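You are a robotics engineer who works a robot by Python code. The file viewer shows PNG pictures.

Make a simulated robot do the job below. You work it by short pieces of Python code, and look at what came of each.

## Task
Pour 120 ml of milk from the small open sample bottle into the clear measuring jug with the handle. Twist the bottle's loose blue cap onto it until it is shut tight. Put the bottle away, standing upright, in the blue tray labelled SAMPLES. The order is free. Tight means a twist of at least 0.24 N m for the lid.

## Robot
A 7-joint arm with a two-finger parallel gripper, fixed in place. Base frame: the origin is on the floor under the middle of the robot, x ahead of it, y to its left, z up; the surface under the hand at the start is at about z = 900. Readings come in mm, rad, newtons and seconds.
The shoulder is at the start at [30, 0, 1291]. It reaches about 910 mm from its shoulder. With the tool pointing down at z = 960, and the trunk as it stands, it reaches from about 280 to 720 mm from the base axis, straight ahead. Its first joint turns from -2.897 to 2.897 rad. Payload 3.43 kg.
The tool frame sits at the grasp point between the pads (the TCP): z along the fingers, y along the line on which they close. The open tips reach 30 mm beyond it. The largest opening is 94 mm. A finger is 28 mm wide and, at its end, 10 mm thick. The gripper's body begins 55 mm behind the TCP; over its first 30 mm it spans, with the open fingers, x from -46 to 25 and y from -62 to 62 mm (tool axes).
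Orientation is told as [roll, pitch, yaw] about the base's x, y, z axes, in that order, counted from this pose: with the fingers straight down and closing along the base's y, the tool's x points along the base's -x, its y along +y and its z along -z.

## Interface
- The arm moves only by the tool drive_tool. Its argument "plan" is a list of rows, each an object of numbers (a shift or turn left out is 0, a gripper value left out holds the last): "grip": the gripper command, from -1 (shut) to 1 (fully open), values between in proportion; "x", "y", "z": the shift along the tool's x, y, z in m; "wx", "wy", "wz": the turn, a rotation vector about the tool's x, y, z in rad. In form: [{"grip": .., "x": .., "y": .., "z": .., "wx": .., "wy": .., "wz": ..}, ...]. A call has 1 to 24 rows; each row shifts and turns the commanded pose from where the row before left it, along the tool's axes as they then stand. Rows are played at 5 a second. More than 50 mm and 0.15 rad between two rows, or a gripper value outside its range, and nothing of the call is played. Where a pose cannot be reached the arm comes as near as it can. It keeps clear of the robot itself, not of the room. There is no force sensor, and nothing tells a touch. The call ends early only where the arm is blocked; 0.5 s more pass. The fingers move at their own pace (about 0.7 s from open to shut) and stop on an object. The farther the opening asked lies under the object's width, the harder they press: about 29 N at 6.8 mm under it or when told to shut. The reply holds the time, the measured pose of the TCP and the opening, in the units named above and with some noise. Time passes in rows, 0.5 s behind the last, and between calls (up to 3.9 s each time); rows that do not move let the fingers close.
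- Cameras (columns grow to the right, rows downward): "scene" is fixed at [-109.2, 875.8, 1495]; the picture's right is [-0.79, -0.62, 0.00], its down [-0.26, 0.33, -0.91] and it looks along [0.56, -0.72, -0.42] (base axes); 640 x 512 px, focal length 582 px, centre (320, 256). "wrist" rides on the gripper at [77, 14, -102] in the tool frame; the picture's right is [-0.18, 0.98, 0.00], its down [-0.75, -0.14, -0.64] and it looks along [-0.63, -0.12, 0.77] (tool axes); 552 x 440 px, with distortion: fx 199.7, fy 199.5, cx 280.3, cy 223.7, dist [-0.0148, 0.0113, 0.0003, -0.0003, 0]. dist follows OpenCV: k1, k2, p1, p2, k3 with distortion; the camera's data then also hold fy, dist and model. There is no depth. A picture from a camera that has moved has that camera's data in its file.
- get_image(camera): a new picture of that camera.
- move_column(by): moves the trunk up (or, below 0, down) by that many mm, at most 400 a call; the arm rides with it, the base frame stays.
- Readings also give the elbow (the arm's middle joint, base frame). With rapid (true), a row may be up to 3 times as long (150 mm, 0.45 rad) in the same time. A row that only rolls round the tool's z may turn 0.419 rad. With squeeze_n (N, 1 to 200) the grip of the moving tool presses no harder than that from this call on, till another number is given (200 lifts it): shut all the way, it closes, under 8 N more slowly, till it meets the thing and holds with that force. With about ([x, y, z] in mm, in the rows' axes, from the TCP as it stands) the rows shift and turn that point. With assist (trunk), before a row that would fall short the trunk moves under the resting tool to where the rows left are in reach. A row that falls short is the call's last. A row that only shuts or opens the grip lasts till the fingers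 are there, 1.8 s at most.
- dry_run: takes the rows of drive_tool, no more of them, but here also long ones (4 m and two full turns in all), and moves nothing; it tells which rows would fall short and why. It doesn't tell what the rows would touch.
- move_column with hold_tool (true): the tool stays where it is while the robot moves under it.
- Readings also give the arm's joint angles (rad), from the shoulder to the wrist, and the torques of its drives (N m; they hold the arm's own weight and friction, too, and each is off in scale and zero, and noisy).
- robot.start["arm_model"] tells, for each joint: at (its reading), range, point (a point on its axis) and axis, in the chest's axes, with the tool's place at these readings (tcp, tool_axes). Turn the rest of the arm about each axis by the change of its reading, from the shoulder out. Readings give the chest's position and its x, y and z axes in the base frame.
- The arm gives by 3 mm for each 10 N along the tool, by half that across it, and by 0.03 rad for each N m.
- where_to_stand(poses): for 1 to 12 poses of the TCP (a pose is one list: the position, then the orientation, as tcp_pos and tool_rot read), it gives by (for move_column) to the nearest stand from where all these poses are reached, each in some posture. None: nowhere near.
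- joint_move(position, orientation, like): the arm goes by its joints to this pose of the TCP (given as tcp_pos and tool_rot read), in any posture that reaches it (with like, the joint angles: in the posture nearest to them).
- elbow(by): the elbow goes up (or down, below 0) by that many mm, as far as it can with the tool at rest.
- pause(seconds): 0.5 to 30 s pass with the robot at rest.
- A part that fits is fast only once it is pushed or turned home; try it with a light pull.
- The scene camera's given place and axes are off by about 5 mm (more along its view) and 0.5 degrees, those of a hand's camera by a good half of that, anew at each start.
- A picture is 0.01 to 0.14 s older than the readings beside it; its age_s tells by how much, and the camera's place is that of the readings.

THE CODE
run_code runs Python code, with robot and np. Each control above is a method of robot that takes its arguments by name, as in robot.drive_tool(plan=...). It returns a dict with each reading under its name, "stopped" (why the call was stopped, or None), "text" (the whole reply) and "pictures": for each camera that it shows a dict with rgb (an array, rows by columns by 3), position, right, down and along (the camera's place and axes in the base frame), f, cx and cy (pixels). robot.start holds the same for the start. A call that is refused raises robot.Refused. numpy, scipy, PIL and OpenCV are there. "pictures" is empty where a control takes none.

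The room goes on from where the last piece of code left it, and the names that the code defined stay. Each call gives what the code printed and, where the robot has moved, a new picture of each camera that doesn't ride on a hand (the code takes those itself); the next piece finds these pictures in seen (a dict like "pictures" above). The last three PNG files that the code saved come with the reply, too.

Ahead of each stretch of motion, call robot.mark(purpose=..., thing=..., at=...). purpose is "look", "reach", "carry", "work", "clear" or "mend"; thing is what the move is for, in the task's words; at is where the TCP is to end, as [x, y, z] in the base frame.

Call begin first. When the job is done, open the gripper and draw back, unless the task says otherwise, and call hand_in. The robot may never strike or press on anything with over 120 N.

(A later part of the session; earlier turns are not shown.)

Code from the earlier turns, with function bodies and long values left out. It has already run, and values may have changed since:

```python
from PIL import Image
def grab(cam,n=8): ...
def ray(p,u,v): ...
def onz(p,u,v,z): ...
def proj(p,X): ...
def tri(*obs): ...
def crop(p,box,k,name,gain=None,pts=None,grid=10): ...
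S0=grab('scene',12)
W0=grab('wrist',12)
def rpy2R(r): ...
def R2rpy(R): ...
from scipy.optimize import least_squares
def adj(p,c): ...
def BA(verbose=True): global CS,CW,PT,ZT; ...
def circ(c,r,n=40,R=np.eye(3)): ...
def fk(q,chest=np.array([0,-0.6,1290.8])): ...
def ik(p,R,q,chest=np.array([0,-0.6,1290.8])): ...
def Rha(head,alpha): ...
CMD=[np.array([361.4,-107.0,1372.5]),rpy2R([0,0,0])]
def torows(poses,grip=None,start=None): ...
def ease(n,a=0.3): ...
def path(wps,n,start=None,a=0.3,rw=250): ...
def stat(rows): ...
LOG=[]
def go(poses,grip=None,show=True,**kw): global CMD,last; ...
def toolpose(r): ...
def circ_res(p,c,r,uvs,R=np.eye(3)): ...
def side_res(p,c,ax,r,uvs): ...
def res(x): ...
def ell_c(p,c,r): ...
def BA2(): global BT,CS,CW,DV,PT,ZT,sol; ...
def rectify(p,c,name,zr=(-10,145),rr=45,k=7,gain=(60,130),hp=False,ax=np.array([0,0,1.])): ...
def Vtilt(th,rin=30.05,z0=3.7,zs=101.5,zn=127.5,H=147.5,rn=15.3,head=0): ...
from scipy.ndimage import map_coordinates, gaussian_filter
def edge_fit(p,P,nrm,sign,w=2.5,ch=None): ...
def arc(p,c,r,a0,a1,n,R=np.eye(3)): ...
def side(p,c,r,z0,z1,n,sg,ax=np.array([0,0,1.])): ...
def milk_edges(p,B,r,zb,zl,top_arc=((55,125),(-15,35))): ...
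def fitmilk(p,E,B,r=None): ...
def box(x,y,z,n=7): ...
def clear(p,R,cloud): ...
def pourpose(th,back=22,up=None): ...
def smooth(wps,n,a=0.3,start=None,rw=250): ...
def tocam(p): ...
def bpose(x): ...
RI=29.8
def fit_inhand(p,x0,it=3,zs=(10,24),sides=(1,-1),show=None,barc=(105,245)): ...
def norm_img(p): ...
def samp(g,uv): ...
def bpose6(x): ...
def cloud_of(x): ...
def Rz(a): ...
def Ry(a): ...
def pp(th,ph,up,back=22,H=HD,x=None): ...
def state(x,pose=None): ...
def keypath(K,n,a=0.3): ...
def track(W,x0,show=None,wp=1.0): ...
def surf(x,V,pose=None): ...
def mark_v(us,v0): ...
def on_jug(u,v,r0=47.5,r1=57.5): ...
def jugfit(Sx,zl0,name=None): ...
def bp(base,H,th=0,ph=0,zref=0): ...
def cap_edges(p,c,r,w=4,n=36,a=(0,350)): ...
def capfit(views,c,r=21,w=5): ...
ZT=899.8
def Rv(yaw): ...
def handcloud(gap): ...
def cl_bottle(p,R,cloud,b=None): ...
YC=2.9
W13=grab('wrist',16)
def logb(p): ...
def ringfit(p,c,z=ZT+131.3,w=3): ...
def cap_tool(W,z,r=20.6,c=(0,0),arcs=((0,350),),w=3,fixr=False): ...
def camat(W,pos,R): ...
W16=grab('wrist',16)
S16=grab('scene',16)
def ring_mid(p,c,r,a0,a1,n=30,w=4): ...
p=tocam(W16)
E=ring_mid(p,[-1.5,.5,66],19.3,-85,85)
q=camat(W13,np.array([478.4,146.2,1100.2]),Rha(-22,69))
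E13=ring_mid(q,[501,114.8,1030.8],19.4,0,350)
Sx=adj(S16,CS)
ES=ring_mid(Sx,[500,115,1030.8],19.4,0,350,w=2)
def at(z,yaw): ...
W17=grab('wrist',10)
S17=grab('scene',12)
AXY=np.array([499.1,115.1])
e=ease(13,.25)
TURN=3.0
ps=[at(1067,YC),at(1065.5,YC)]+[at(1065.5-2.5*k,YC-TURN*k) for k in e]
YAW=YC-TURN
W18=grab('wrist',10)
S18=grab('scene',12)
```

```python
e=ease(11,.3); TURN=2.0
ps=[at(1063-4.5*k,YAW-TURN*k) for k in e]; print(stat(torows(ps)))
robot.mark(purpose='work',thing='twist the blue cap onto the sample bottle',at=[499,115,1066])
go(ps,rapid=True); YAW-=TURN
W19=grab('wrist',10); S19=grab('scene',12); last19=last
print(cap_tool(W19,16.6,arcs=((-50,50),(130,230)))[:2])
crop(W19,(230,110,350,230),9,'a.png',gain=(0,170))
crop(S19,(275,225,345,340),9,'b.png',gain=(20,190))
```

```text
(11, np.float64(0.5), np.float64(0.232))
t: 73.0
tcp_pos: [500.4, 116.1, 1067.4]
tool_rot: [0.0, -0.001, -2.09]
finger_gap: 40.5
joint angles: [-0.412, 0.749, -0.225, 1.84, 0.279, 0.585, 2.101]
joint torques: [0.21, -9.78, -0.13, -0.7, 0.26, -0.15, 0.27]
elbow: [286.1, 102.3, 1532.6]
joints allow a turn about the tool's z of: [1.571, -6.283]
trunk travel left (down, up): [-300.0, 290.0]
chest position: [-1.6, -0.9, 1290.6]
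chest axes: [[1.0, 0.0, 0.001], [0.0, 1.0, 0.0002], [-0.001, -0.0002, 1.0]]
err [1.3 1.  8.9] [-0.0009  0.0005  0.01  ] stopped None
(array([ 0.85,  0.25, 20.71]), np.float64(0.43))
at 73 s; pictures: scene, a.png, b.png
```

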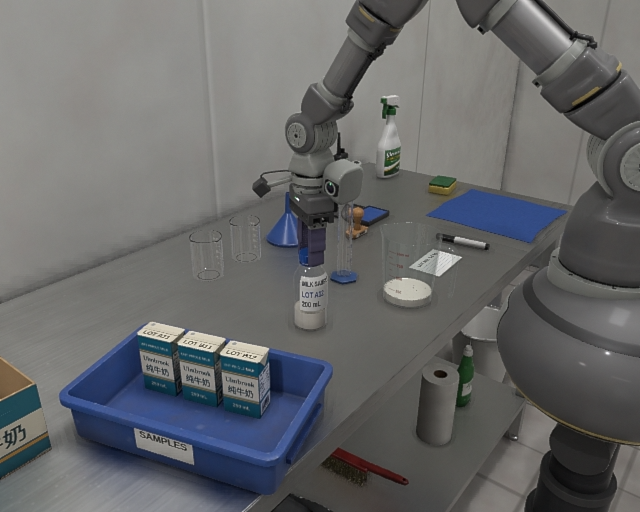

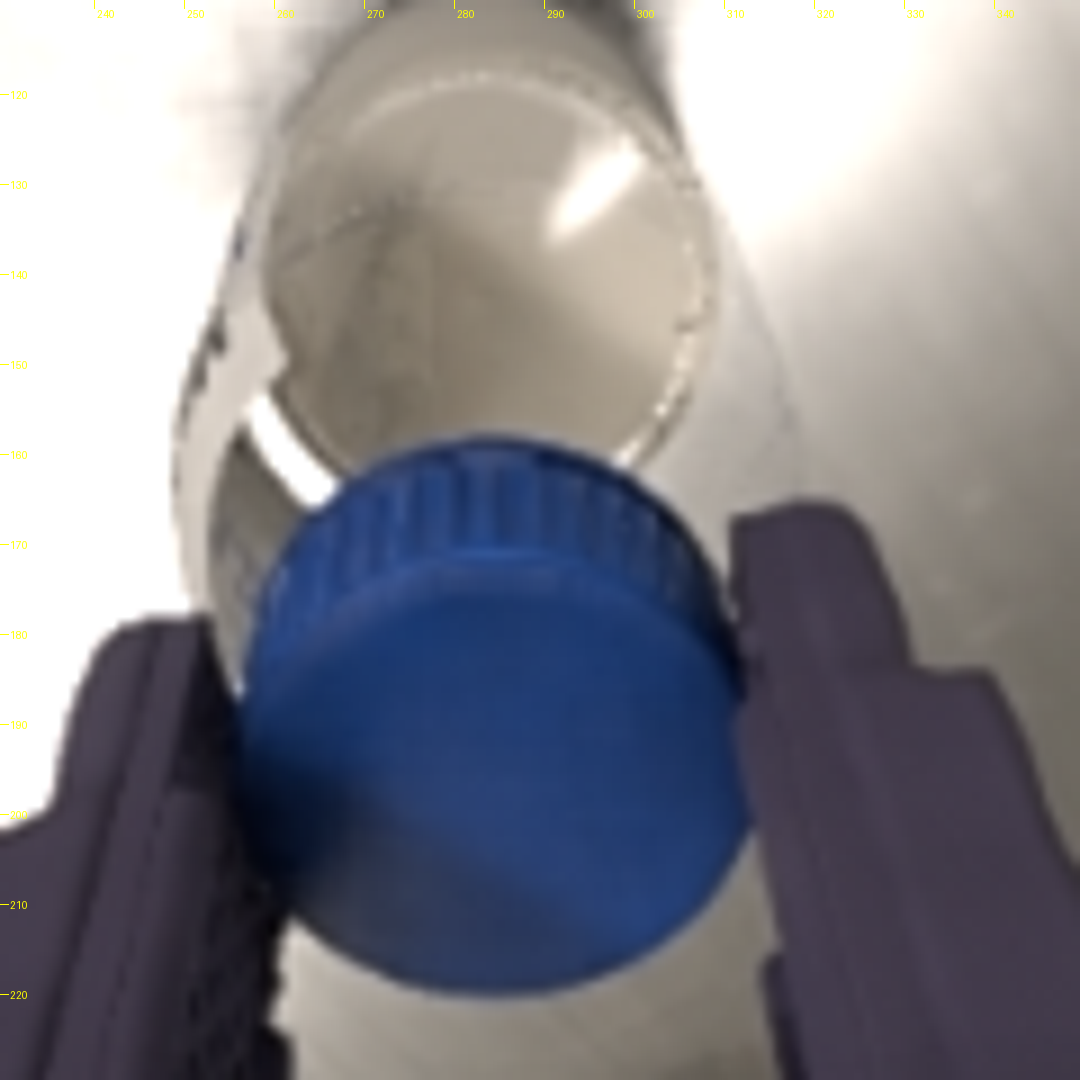

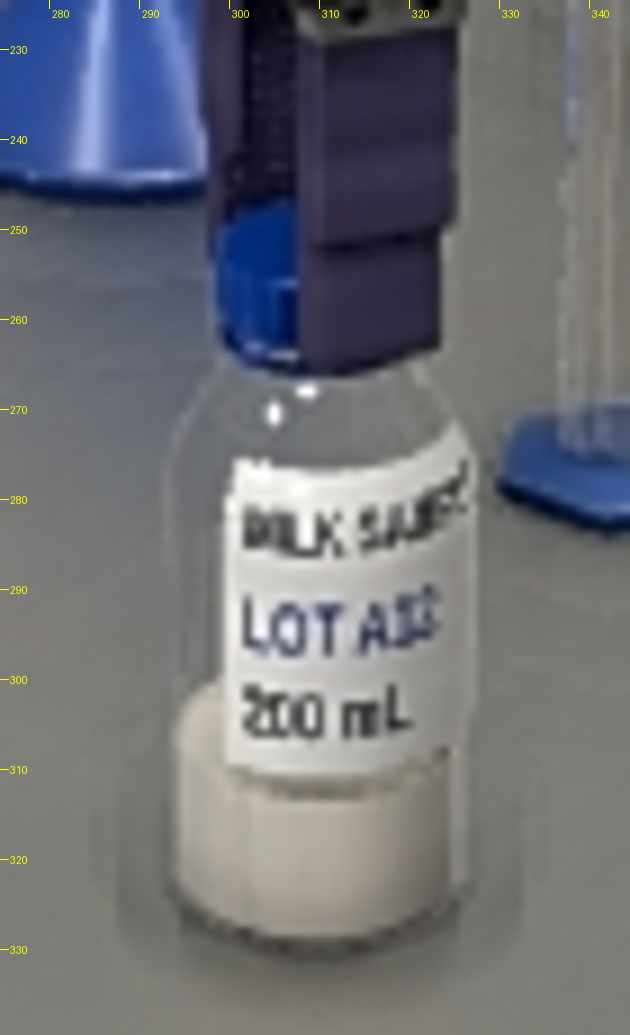

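```python
for l in LOG[-7:]: print(l['joint torques'][6],end=' ')
ps=[at(1056.5,YAW),at(1054.5,YAW-0.02),at(1053.5,YAW-0.08)]+[at(1053.5,YAW-0.08-0.09*k) for k in(1,2,3,4)]; print(stat(torows(ps)))
robot.mark(purpose='work',thing='twist the blue cap tight on the sample bottle',at=[499,115,1066])
go(ps); YAW-=0.44
W20=grab('wrist',10); S20=grab('scene',12); last20=last
print(cap_tool(W20,16.6,arcs=((-50,50),(130,230)))[:2])
crop(W20,(230,110,350,230),9,'a.png',gain=(0,170))
crop(S20,(275,225,345,340),9,'b.png',gain=(20,190))
```

```text
0.03 0.04 0.07 0.03 0.09 0.13 0.27 (7, np.float64(2.0), np.float64(0.09))
t: 74.9
tcp_pos: [500.0, 116.0, 1067.3]
tool_rot: [0.003, 0.003, -2.531]
finger_gap: 40.5
joint angles: [-0.485, 0.763, -0.321, 1.841, 0.396, 0.599, 2.449]
joint torques: [-0.13, -5.67, 1.02, 1.33, 0.5, -0.14, 0.33]
elbow: [281.7, 114.0, 1529.2]
joints allow a turn about the tool's z of: [1.047, -6.283]
trunk travel left (down, up): [-300.0, 290.0]
chest position: [-1.8, -0.4, 1288.8]
chest axes: [[1.0, 0.0, 0.0016], [0.0, 1.0, 0.0005], [-0.0016, -0.0005, 1.0]]
err [ 0.9  0.9 13.8] [-0.0008 -0.0042  0.009 ] stopped None
(array([ 1.27,  0.28, 20.  ]), np.float64(0.32))
at 75 s; pictures: scene, a.png, b.png
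```

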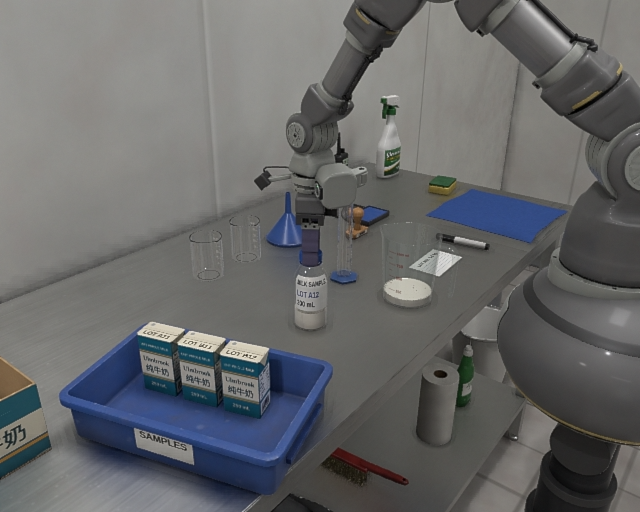

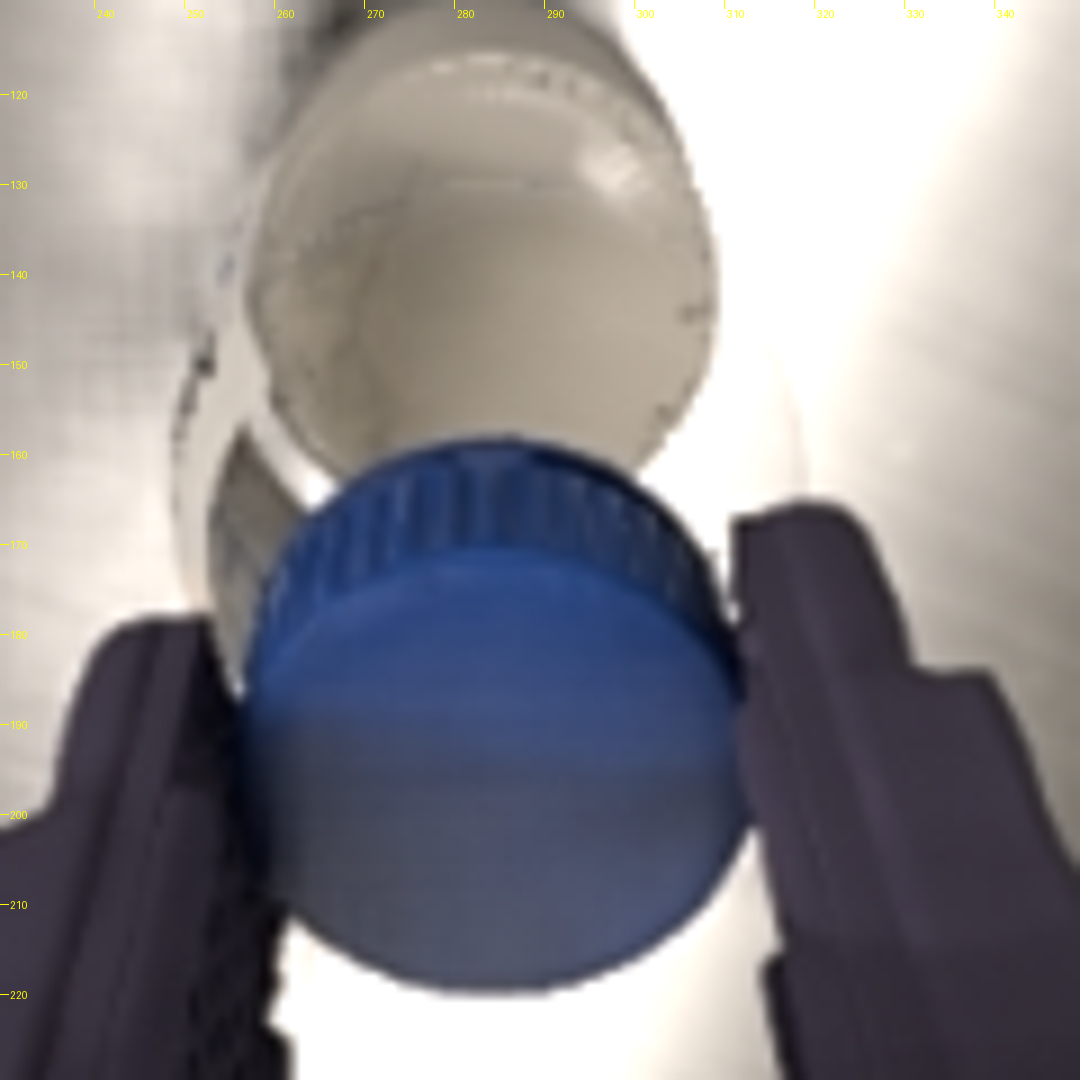

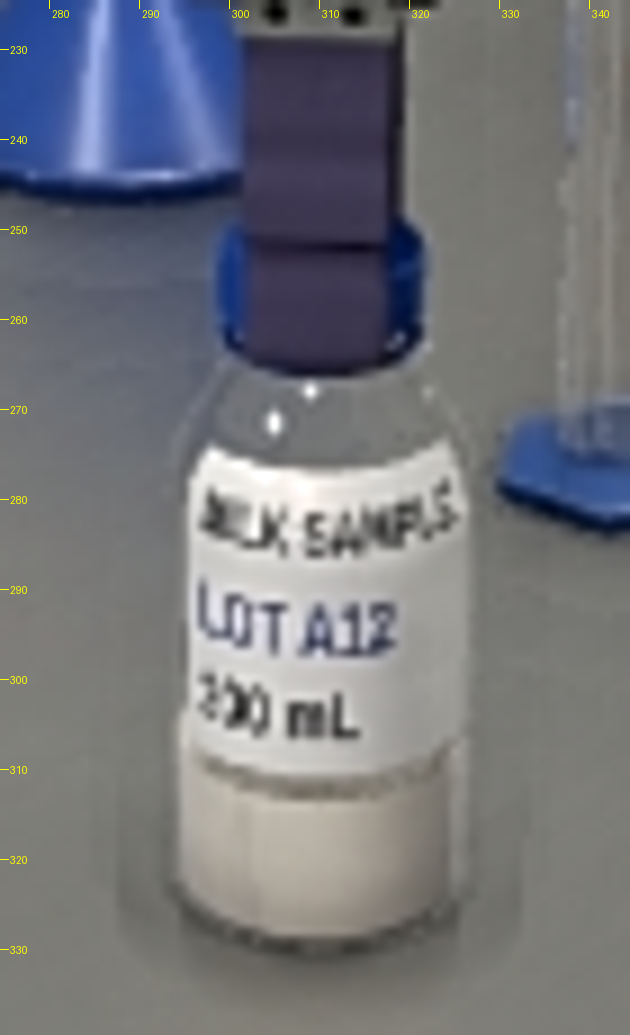

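```python
ps=[at(1051.5,YAW),at(1049,YAW-0.01),at(1047.5,YAW-0.04),at(1047,YAW-0.10)]+[at(1047,YAW-0.10-0.075*k) for k in(1,2,3,4)]; print(stat(torows(ps)))
robot.mark(purpose='work',thing='twist the blue cap tight on the sample bottle',at=[499,115,1066])
go(ps); YAW-=0.40
W21=grab('wrist',10); S21=grab('scene',12); last21=last
r=robot.pause(seconds=0.5); print(r['joint torques'],r['tcp_pos'],r['tool_rot'])
crop(W21,(230,110,350,230),9,'a.png',gain=(0,170))
crop(S21,(275,225,345,340),9,'b.png',gain=(20,190))
```

```text
(8, np.float64(2.5), np.float64(0.075))
t: 77.0
tcp_pos: [499.8, 117.0, 1067.6]
tool_rot: [-0.001, 0.013, -2.927]
finger_gap: 40.5
joint angles: [-0.56, 0.785, -0.421, 1.838, 0.522, 0.618, 2.747]
joint torques: [0.7, 3.0, 2.04, 6.23, 0.28, 0.17, 0.46]
elbow: [275.3, 136.7, 1525.0]
joints allow a turn about the tool's z of: [0.698, -6.283]
trunk travel left (down, up): [-300.0, 290.0]
chest position: [-2.5, 0.1, 1289.7]
chest axes: [[1.0, 0.0, 0.0025], [0.0, 1.0, 0.0005], [-0.0025, -0.0005, 1.0]]
err [ 0.7  1.9 20.6] [ 0.0037 -0.0125  0.013 ] stopped None
[0.86, 2.91, 2.13, 6.13, 0.16, 0.18, 0.36] [499.9, 117.0, 1067.6] [0.0, 0.014, -2.934]
at 77 s; pictures: scene, a.png, b.png
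```

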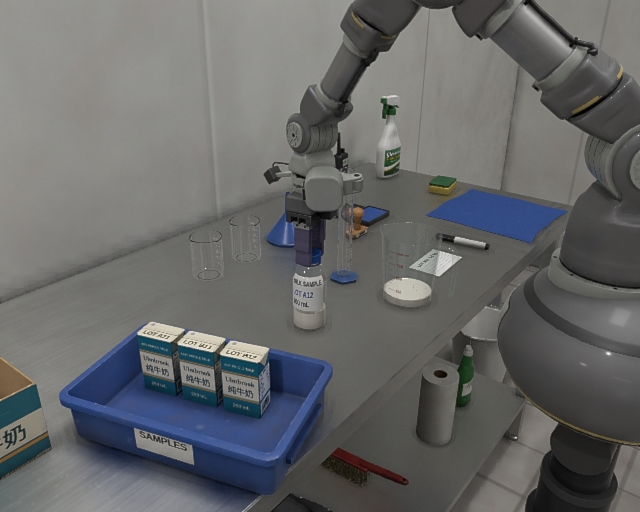

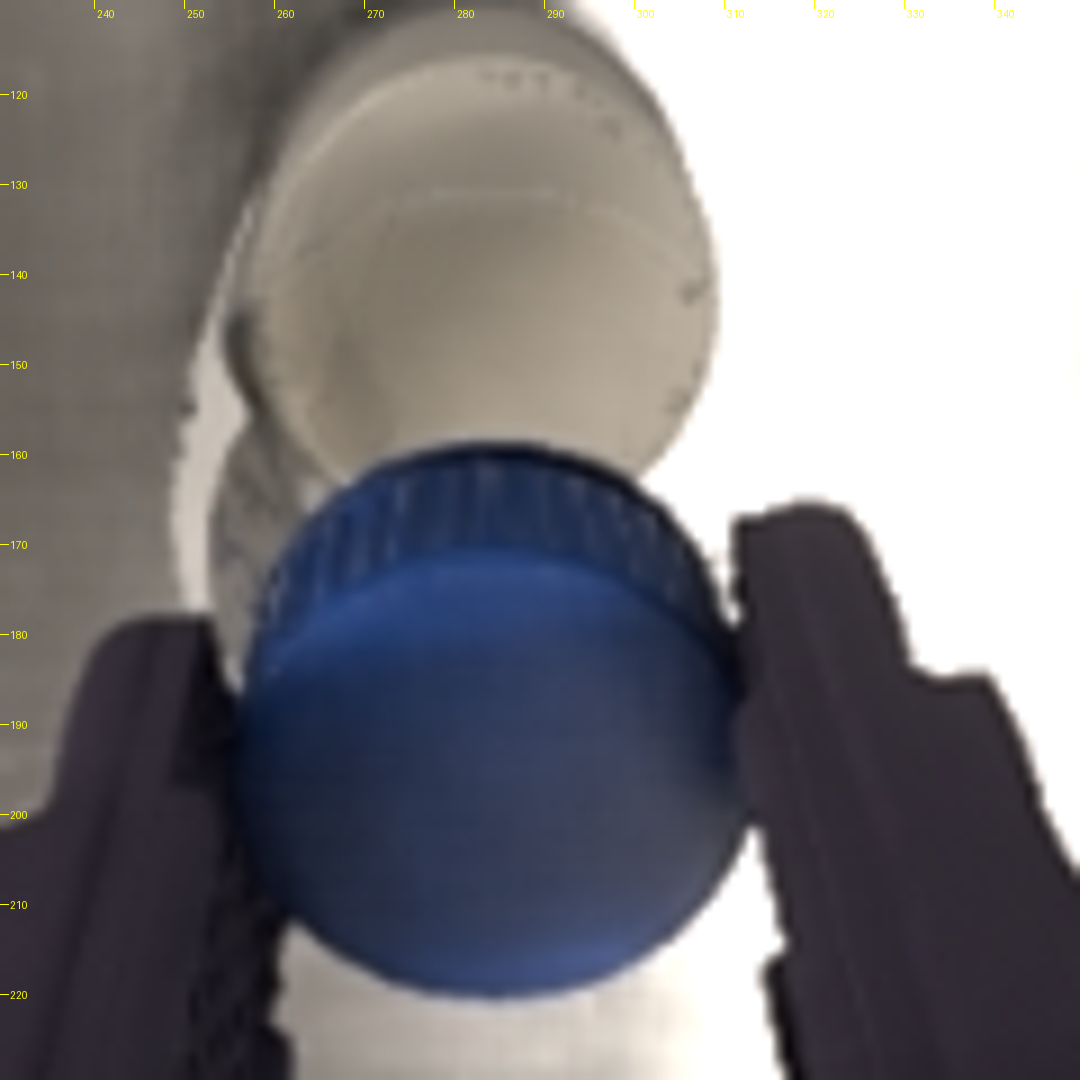

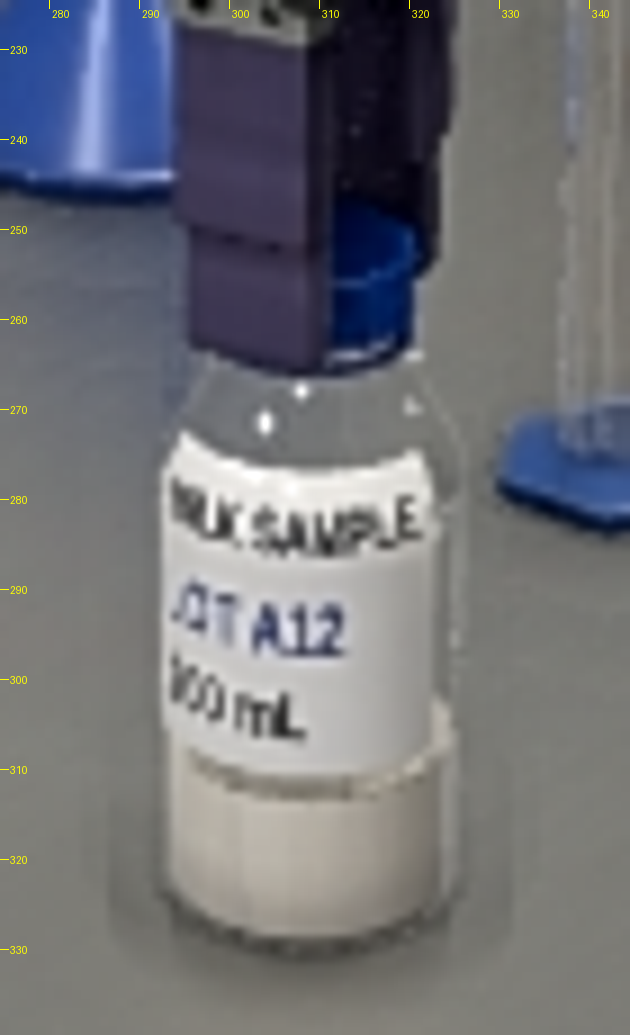

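```python
S=adj(S21,CS)
tops=[(137.3,333.5),(170,342),(177.5,343),(213,352.3),(220,353),(257.5,362.5),(268.3,347.6),(150.5,321)]
T=np.array([onz(S,u,v,1008.6) for u,v in tops]); print(T.round(0))
for Tt,uv in((T[0],(144.8,387.5)),(T[1],(175.5,395.5)),(T[3],(216.5,406.3)),(T[5],(259.8,417.7))):
    zs=np.arange(890,920,.1); P=proj(S,np.c_[np.tile(Tt[:2],(len(zs),1)),zs]); i=np.argmin(abs(P[:,1]-uv[1])); print('floor',zs[i].round(1),P[i].round(1),uv)
W0c=adj(W0,CW+DV['W0'])
print(tri((S,330,365),(W0c,493,27)),tri((S,145,322),(W0c,471,176)))
for z in(975,980): print(z,[onz(S,*uv,z).round(0)[:2].tolist() for uv in[(67,393),(146,326),(324,366),(271,452)]])
print([onz(S,*uv,903).round(0)[:2].tolist() for uv in[(103,405),(305,396),(130,378)]], [onz(S,*uv,900).round(0)[:2].tolist() for uv in[(79,437),(267,494)]])
TP=np.array([425,478,903.])
crop(S,(40,300,350,512),4,'a.png',grid=20,pts=proj(S,np.vstack([circ(TP,33),circ(TP+[0,0,75],33)])))
crop(W21,(0,0,552,440),2,'b.png',grid=20)
```

```text
[[ 574.  443. 1009.]
 [ 517.  427. 1009.]
 [ 506.  422. 1009.]
 [ 447.  406. 1009.]
 [ 438.  400. 1009.]
 [ 380.  384. 1009.]
 [ 393.  347. 1009.]
 [ 588.  408. 1009.]]
floor 907.1 [145.2 387.5] (144.8, 387.5)
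floor 909.6 [176.3 395.5] (175.5, 395.5)
floor 910.4 [217.4 406.3] (216.5, 406.3)
floor 909.7 [259.9 417.7] (259.8, 417.7)
(array([324.26215006, 283.94262851, 972.62350368]), [1.5, 1.5]) (array([640.9521811 , 380.38092723, 969.03868307]), [5.0, 5.0])
975 [[570.0, 568.0], [629.0, 391.0], [329.0, 294.0], [272.0, 475.0]]
980 [[563.0, 571.0], [622.0, 395.0], [325.0, 300.0], [269.0, 478.0]]
[[594.0, 507.0], [365.0, 296.0], [619.0, 440.0]] [[563.0, 567.0], [281.0, 476.0]]
at 77 s; pictures: a.png, b.png
```

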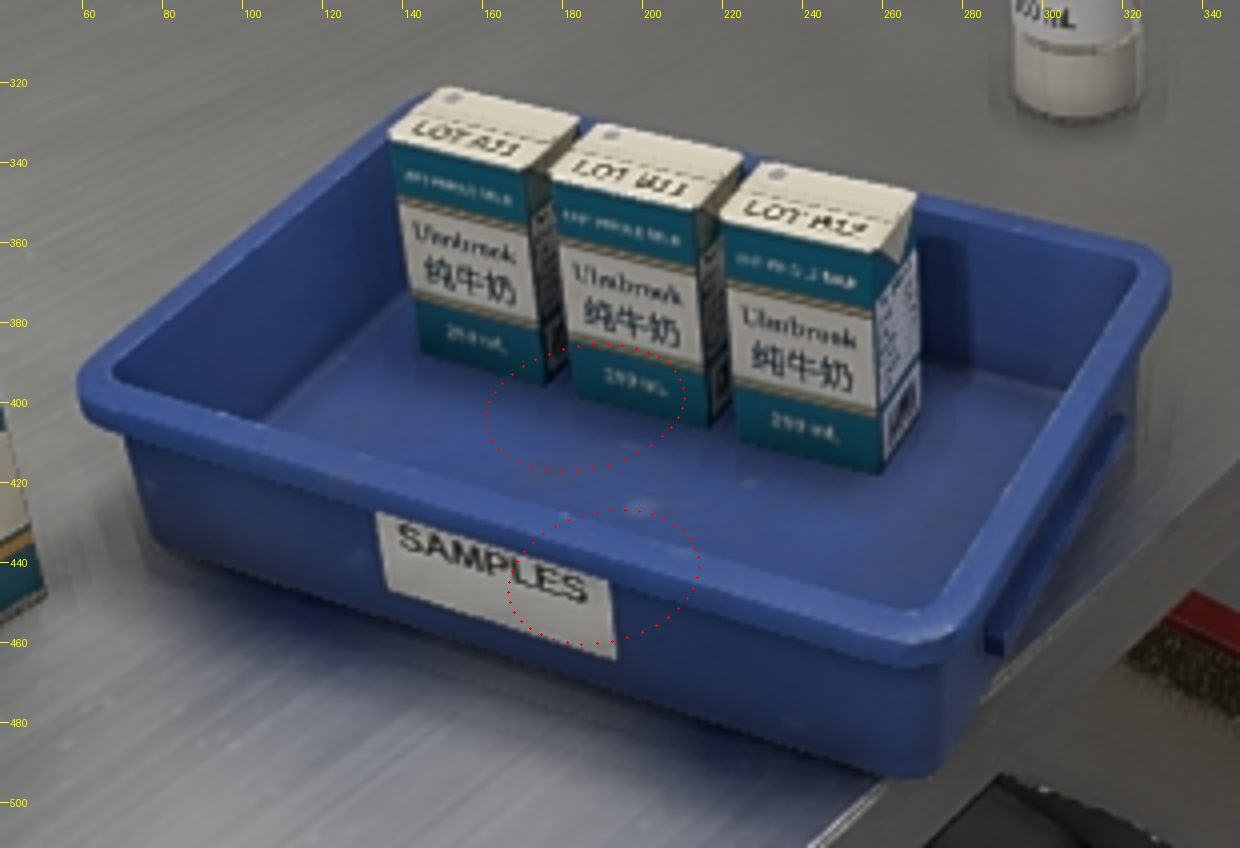

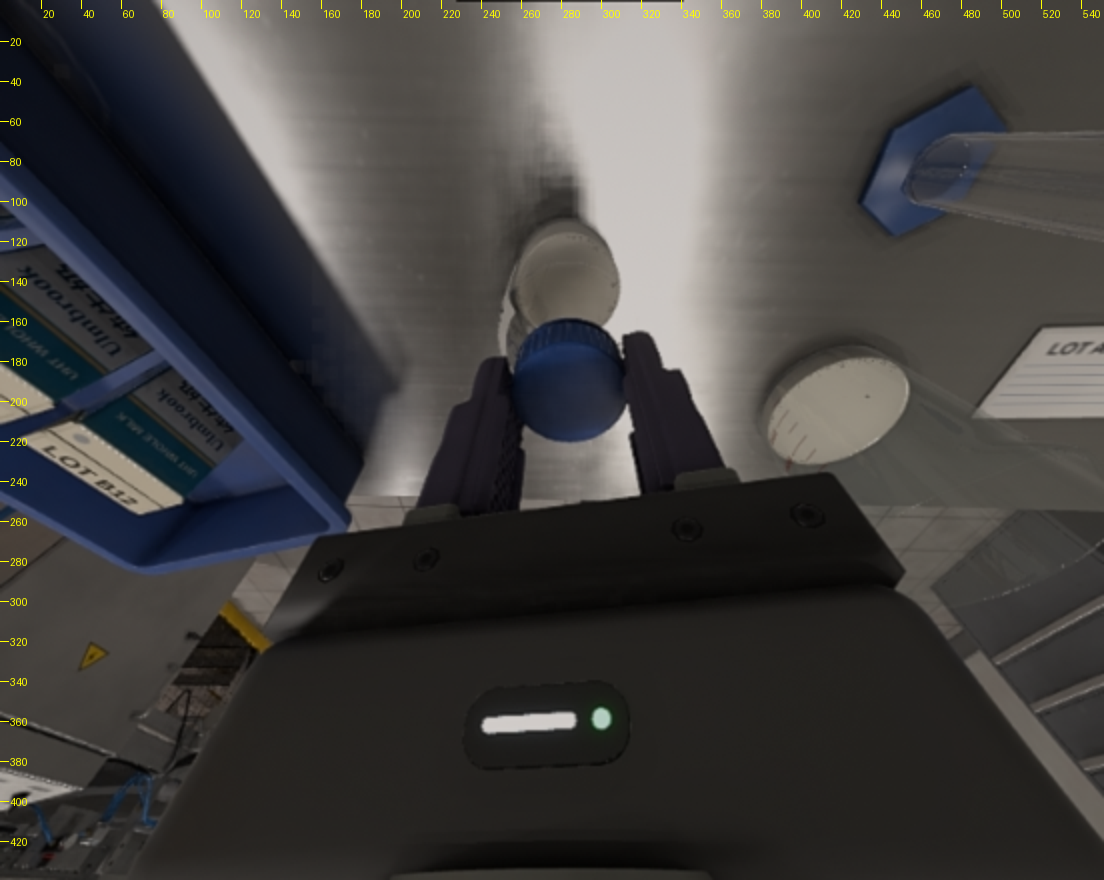

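```python
TP=np.array([402.,450.]); YT=-1.95; HB=1067.3-ZT
pre=[at(1052,YAW+.004),at(1060,YAW+.01),at(1068,YAW+.012)]
ps=pre+path([(np.array([497,125,1125.]),Rv(YAW+.05)),(np.array([470,230,1202.]),Rv(-2.6)),(np.array([425,385,1208.]),Rv(-2.15)),(np.array([404,446,1185.]),Rv(YT-.02)),(np.array([TP[0],TP[1],1140.]),Rv(YT))],21,a=.3,start=pre[-1])
print(stat(torows(ps)))
u_=np.array([.957,.291]); n_=np.array([-.291,.957])
def cl_tray(p):
    a,b=(p[:2]-[380,384])@u_,(p[:2]-[380,384])@n_; zb=p[2]-HB
    cart=np.hypot(max(np.hypot(max(-a,a-205,0),max(b,-42-b,0))-33,0),max(zb-1010,0))
    wall=min(np.hypot(max(abs(b-w)-8-33,0),max(zb-978,0)) for w in(-80,124))
    return round(cart),round(wall)
print([cl_tray(p) for p,R in ps])
d=robot.dry_run(plan=torows(ps+[(np.array([TP[0],TP[1],1070.]),Rv(YT))]) if len(ps)<24 else torows(ps))['text']; print(d)
```

```text
(24, np.float64(32.3), np.float64(0.074))
[(217, 171), (217, 171), (217, 171), (217, 171), (216, 170), (213, 167), (207, 161), (194, 148), (173, 129), (146, 108), (120, 89), (96, 73), (72, 62), (49, 60), (32, 61), (30, 62), (30, 63), (30, 70), (25, 82), (20, 58), (21, 44), (23, 30), (24, 26), (24, 26)]
every row is in reach
at 77 s; pictures: scene
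```

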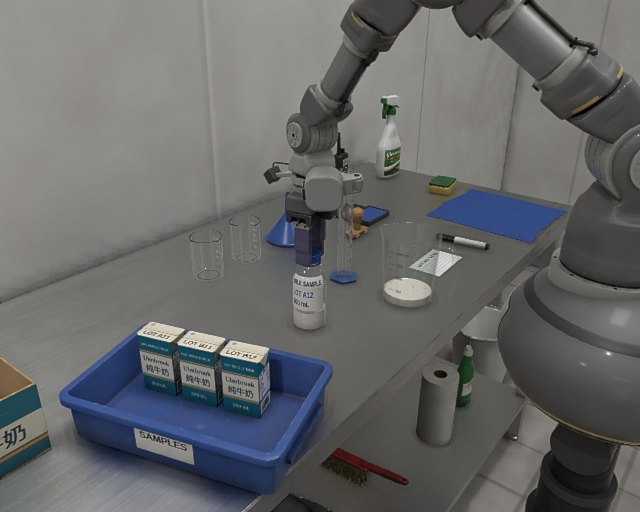

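```python
robot.mark(purpose='carry',thing='capped sample bottle to the blue SAMPLES tray',at=[TP[0],TP[1],1071])
go(ps)
W22=grab('wrist',8); S22=grab('scene',8)
q=camat(W22,*CMD)
pts=np.vstack([circ([TP[0],TP[1],904],33)]+[np.array([[*(np.array([380,384])+a*u_),z] for a in np.arange(0,205,10)]) for z in(904,1008.6)])
crop(W22,(130,20,450,280),3,'a.png',gain=(0,200),pts=proj(q,pts),grid=20)
```

```text
t: 82.6
tcp_pos: [403.5, 451.3, 1143.4]
tool_rot: [-0.006, 0.0, -1.958]
finger_gap: 40.5
joint angles: [-1.031, 0.829, -0.25, 1.381, 0.23, 0.962, 2.684]
joint torques: [0.55, -23.55, -1.17, -7.46, 0.08, 0.04, 0.04]
elbow: [188.6, 245.2, 1510.9]
joints allow a turn about the tool's z of: [0.698, -6.283]
trunk travel left (down, up): [-300.0, 290.0]
chest position: [0.3, 1.2, 1291.4]
chest axes: [[1.0, 0.0, -0.0002], [0.0, 1.0, -0.0004], [0.0002, 0.0004, 1.0]]
err [1.5 1.3 3.4] [ 0.0022  0.0056 -0.008 ] stopped None
at 83 s; pictures: scene, a.png
```

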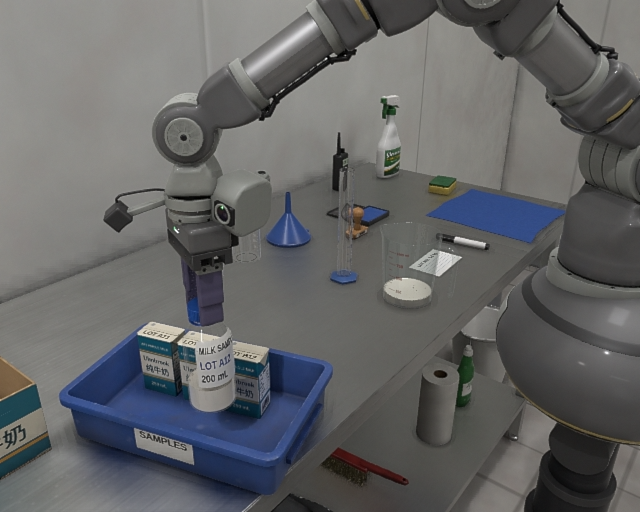

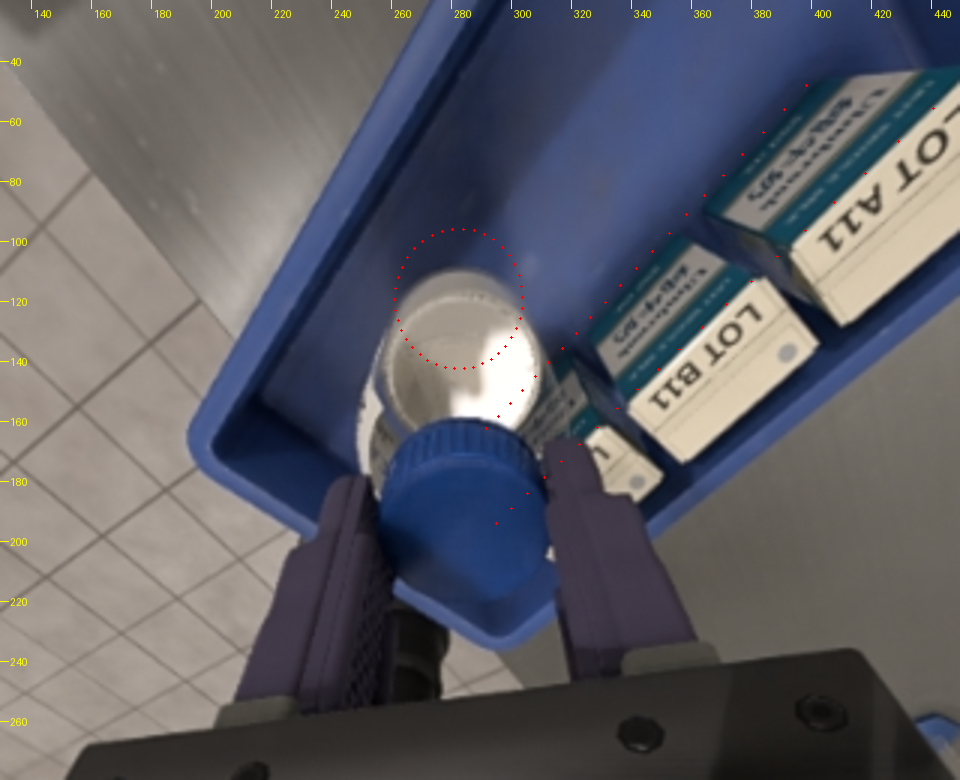

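```python
q=camat(W22,*toolpose(last))
print(tri((S,175.5,395.5),(q,364.3,90)),tri((S,216.5,406.3),(q,325.3,128.5)),tri((S,192.3,333),(q,391.8,137)))
off=np.array(last['tcp_pos'])-CMD[0]
zt=903+HB-3.0
ps=path([(np.array([TP[0]-1,TP[1]-1,zt]),Rv(YT))],9,a=.5); print(stat(torows(ps)))
go(ps+[ps[-1]])
S23=grab('scene',6); crop(S23,(120,290,290,470),5,'a.png',grid=20)
```

```text
(array([522.48765765, 423.07544318, 904.86260248]), [1.4, 1.4]) (array([452.74135157, 404.04815331, 905.91595898]), [1.1, 1.1]) (array([ 510.38545584,  389.73689519, 1008.37540082]), [0.1, 0.1])
(9, np.float64(12.6), np.float64(0.0))
t: 84.7
tcp_pos: [402.3, 449.3, 1070.7]
tool_rot: [-0.006, 0.002, -1.958]
finger_gap: 40.5
joint angles: [-1.021, 0.941, -0.23, 1.401, 0.26, 0.829, 2.662]
joint torques: [0.08, -20.44, -0.77, -4.95, 0.15, 0.03, 0.03]
elbow: [201.9, 265.3, 1474.0]
joints allow a turn about the tool's z of: [0.698, -6.283]
trunk travel left (down, up): [-300.0, 290.0]
chest position: [0.0, 0.7, 1291.2]
chest axes: [[1.0, 0.0, 0.0003], [0.0, 1.0, 0.0004], [-0.0003, -0.0004, 1.0]]
err [1.3 0.3 3.2] [ 0.0041  0.0048 -0.008 ] stopped None
at 85 s; pictures: scene, a.png
```

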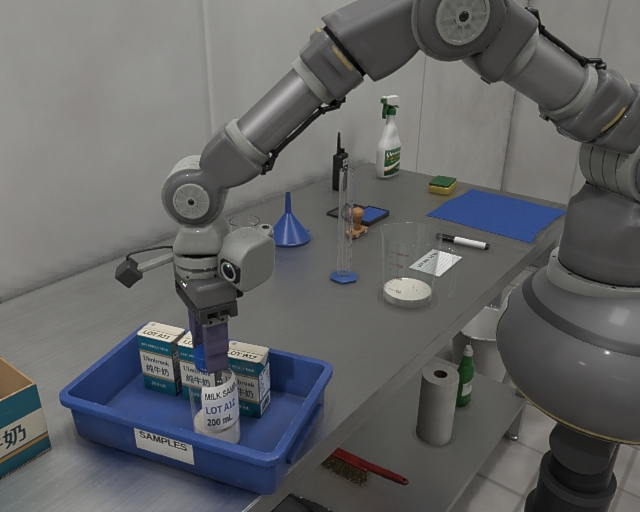

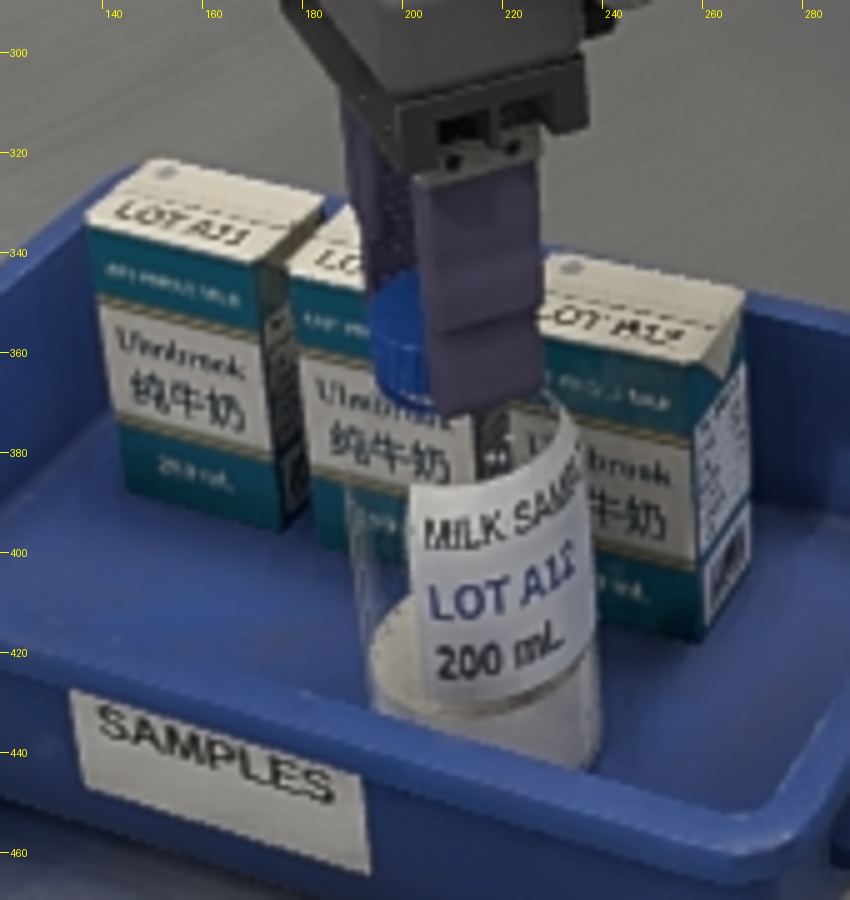

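```python
p0=CMD[0]
ps=[tuple(CMD)]+path([(p0+[0,0,55],Rv(YT)),(p0+[-5,-45,150],Rv(YT+.1))],10,a=.4); print(stat(torows(ps)))
robot.mark(purpose='clear',thing='sample bottle in the SAMPLES tray',at=ps[-1][0].tolist())
go(ps,grip=1)
S24=grab('scene',12); W24=grab('wrist',8)
crop(S24,(120,310,290,470),6,'a.png',grid=20)
crop(W24,(0,0,552,440),2,'b.png',grid=20)
d=np.abs(gaussian_filter(S24['rgb'].mean(2)*S0['rgb'][380:,300:].mean()/S24['rgb'][380:,300:].mean()-S0['rgb'].mean(2),.7))
Image.fromarray(np.clip(d*6,0,255).astype(np.uint8)).resize((1280,1024)).save('c.png')
print(jugfit(S24,18.5))
```

```text
(11, np.float64(22.5), np.float64(0.021))
t: 88.2
tcp_pos: [396.6, 403.8, 1217.4]
tool_rot: [-0.001, 0.002, -1.856]
finger_gap: 94.0
joint angles: [-1.018, 0.627, -0.272, 1.513, 0.187, 1.025, 2.553]
joint torques: [0.5, -20.19, -1.1, -7.85, 0.03, 0.18, 0.11]
elbow: [164.7, 200.2, 1563.0]
joints allow a turn about the tool's z of: [1.047, -6.283]
trunk travel left (down, up): [-300.0, 290.0]
chest position: [-0.5, -0.5, 1291.0]
chest axes: [[1.0, 0.0, -0.0002], [0.0, 1.0, -0.0002], [0.0002, 0.0002, 1.0]]
err [ 0.6 -0.2 -0.1] [ 0.0022  0.0004 -0.006 ] stopped None
(array([406.81, -91.74,  49.08,  19.77,   4.03]), np.float64(117.2), np.float64(0.42))
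at 88 s; pictures: scene, a.png, b.png, c.png
```

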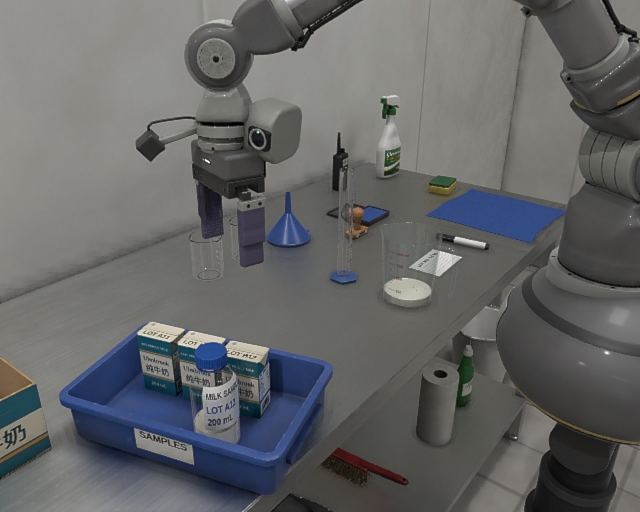

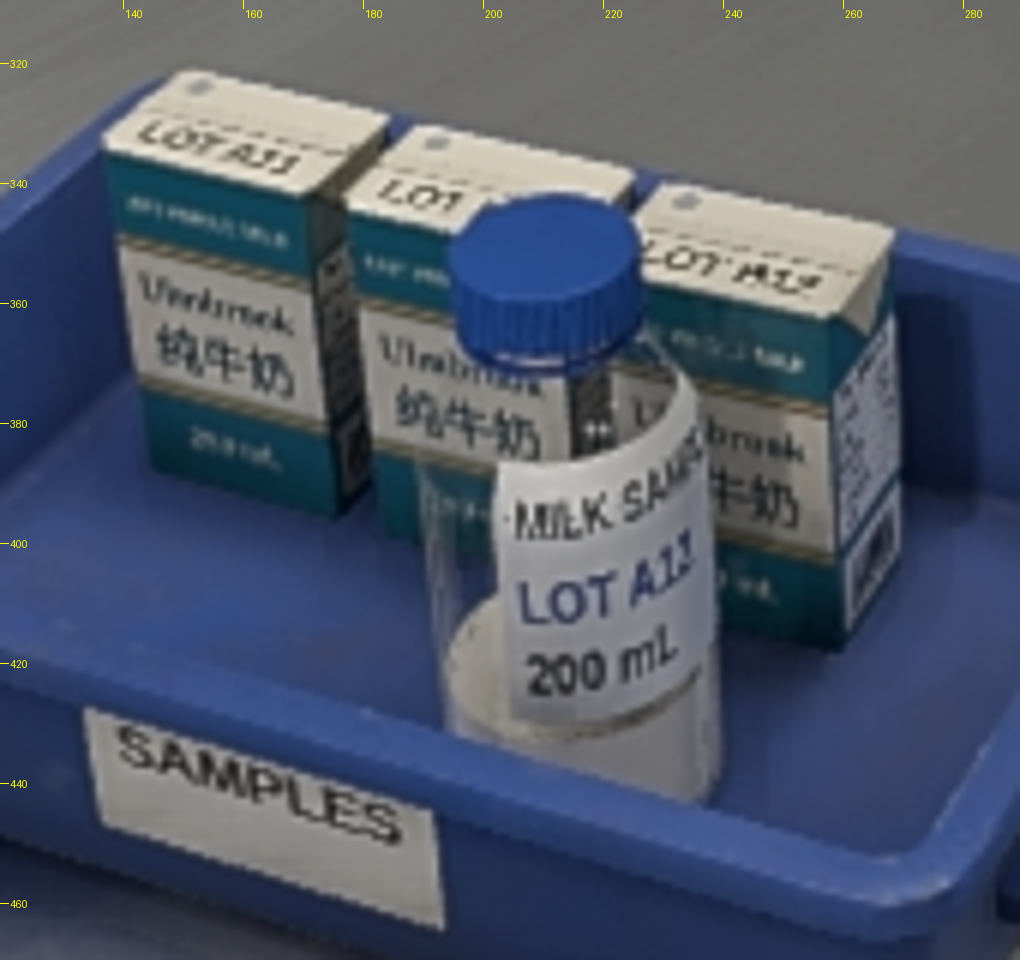

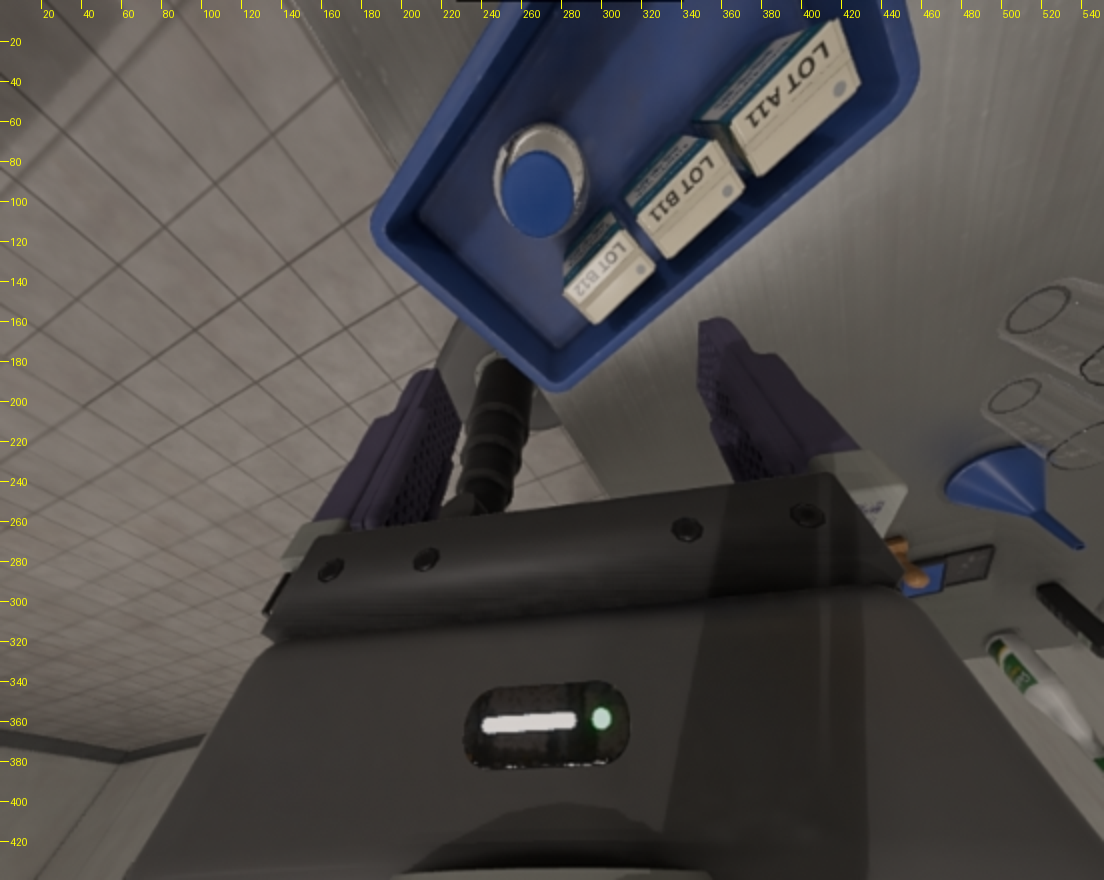

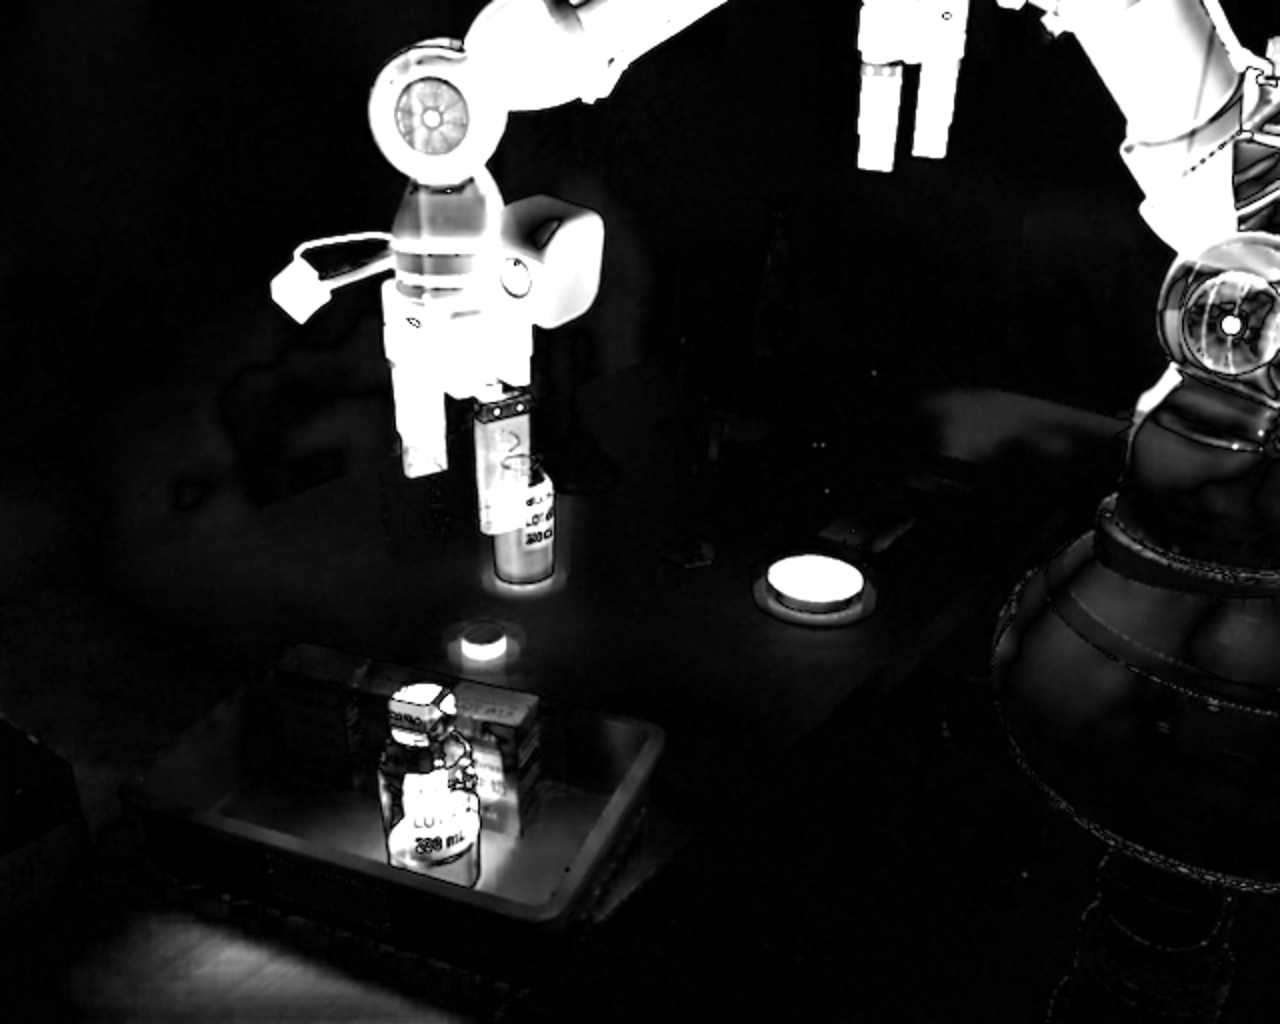

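Request:
hand_in()

```text
Handed in.
```

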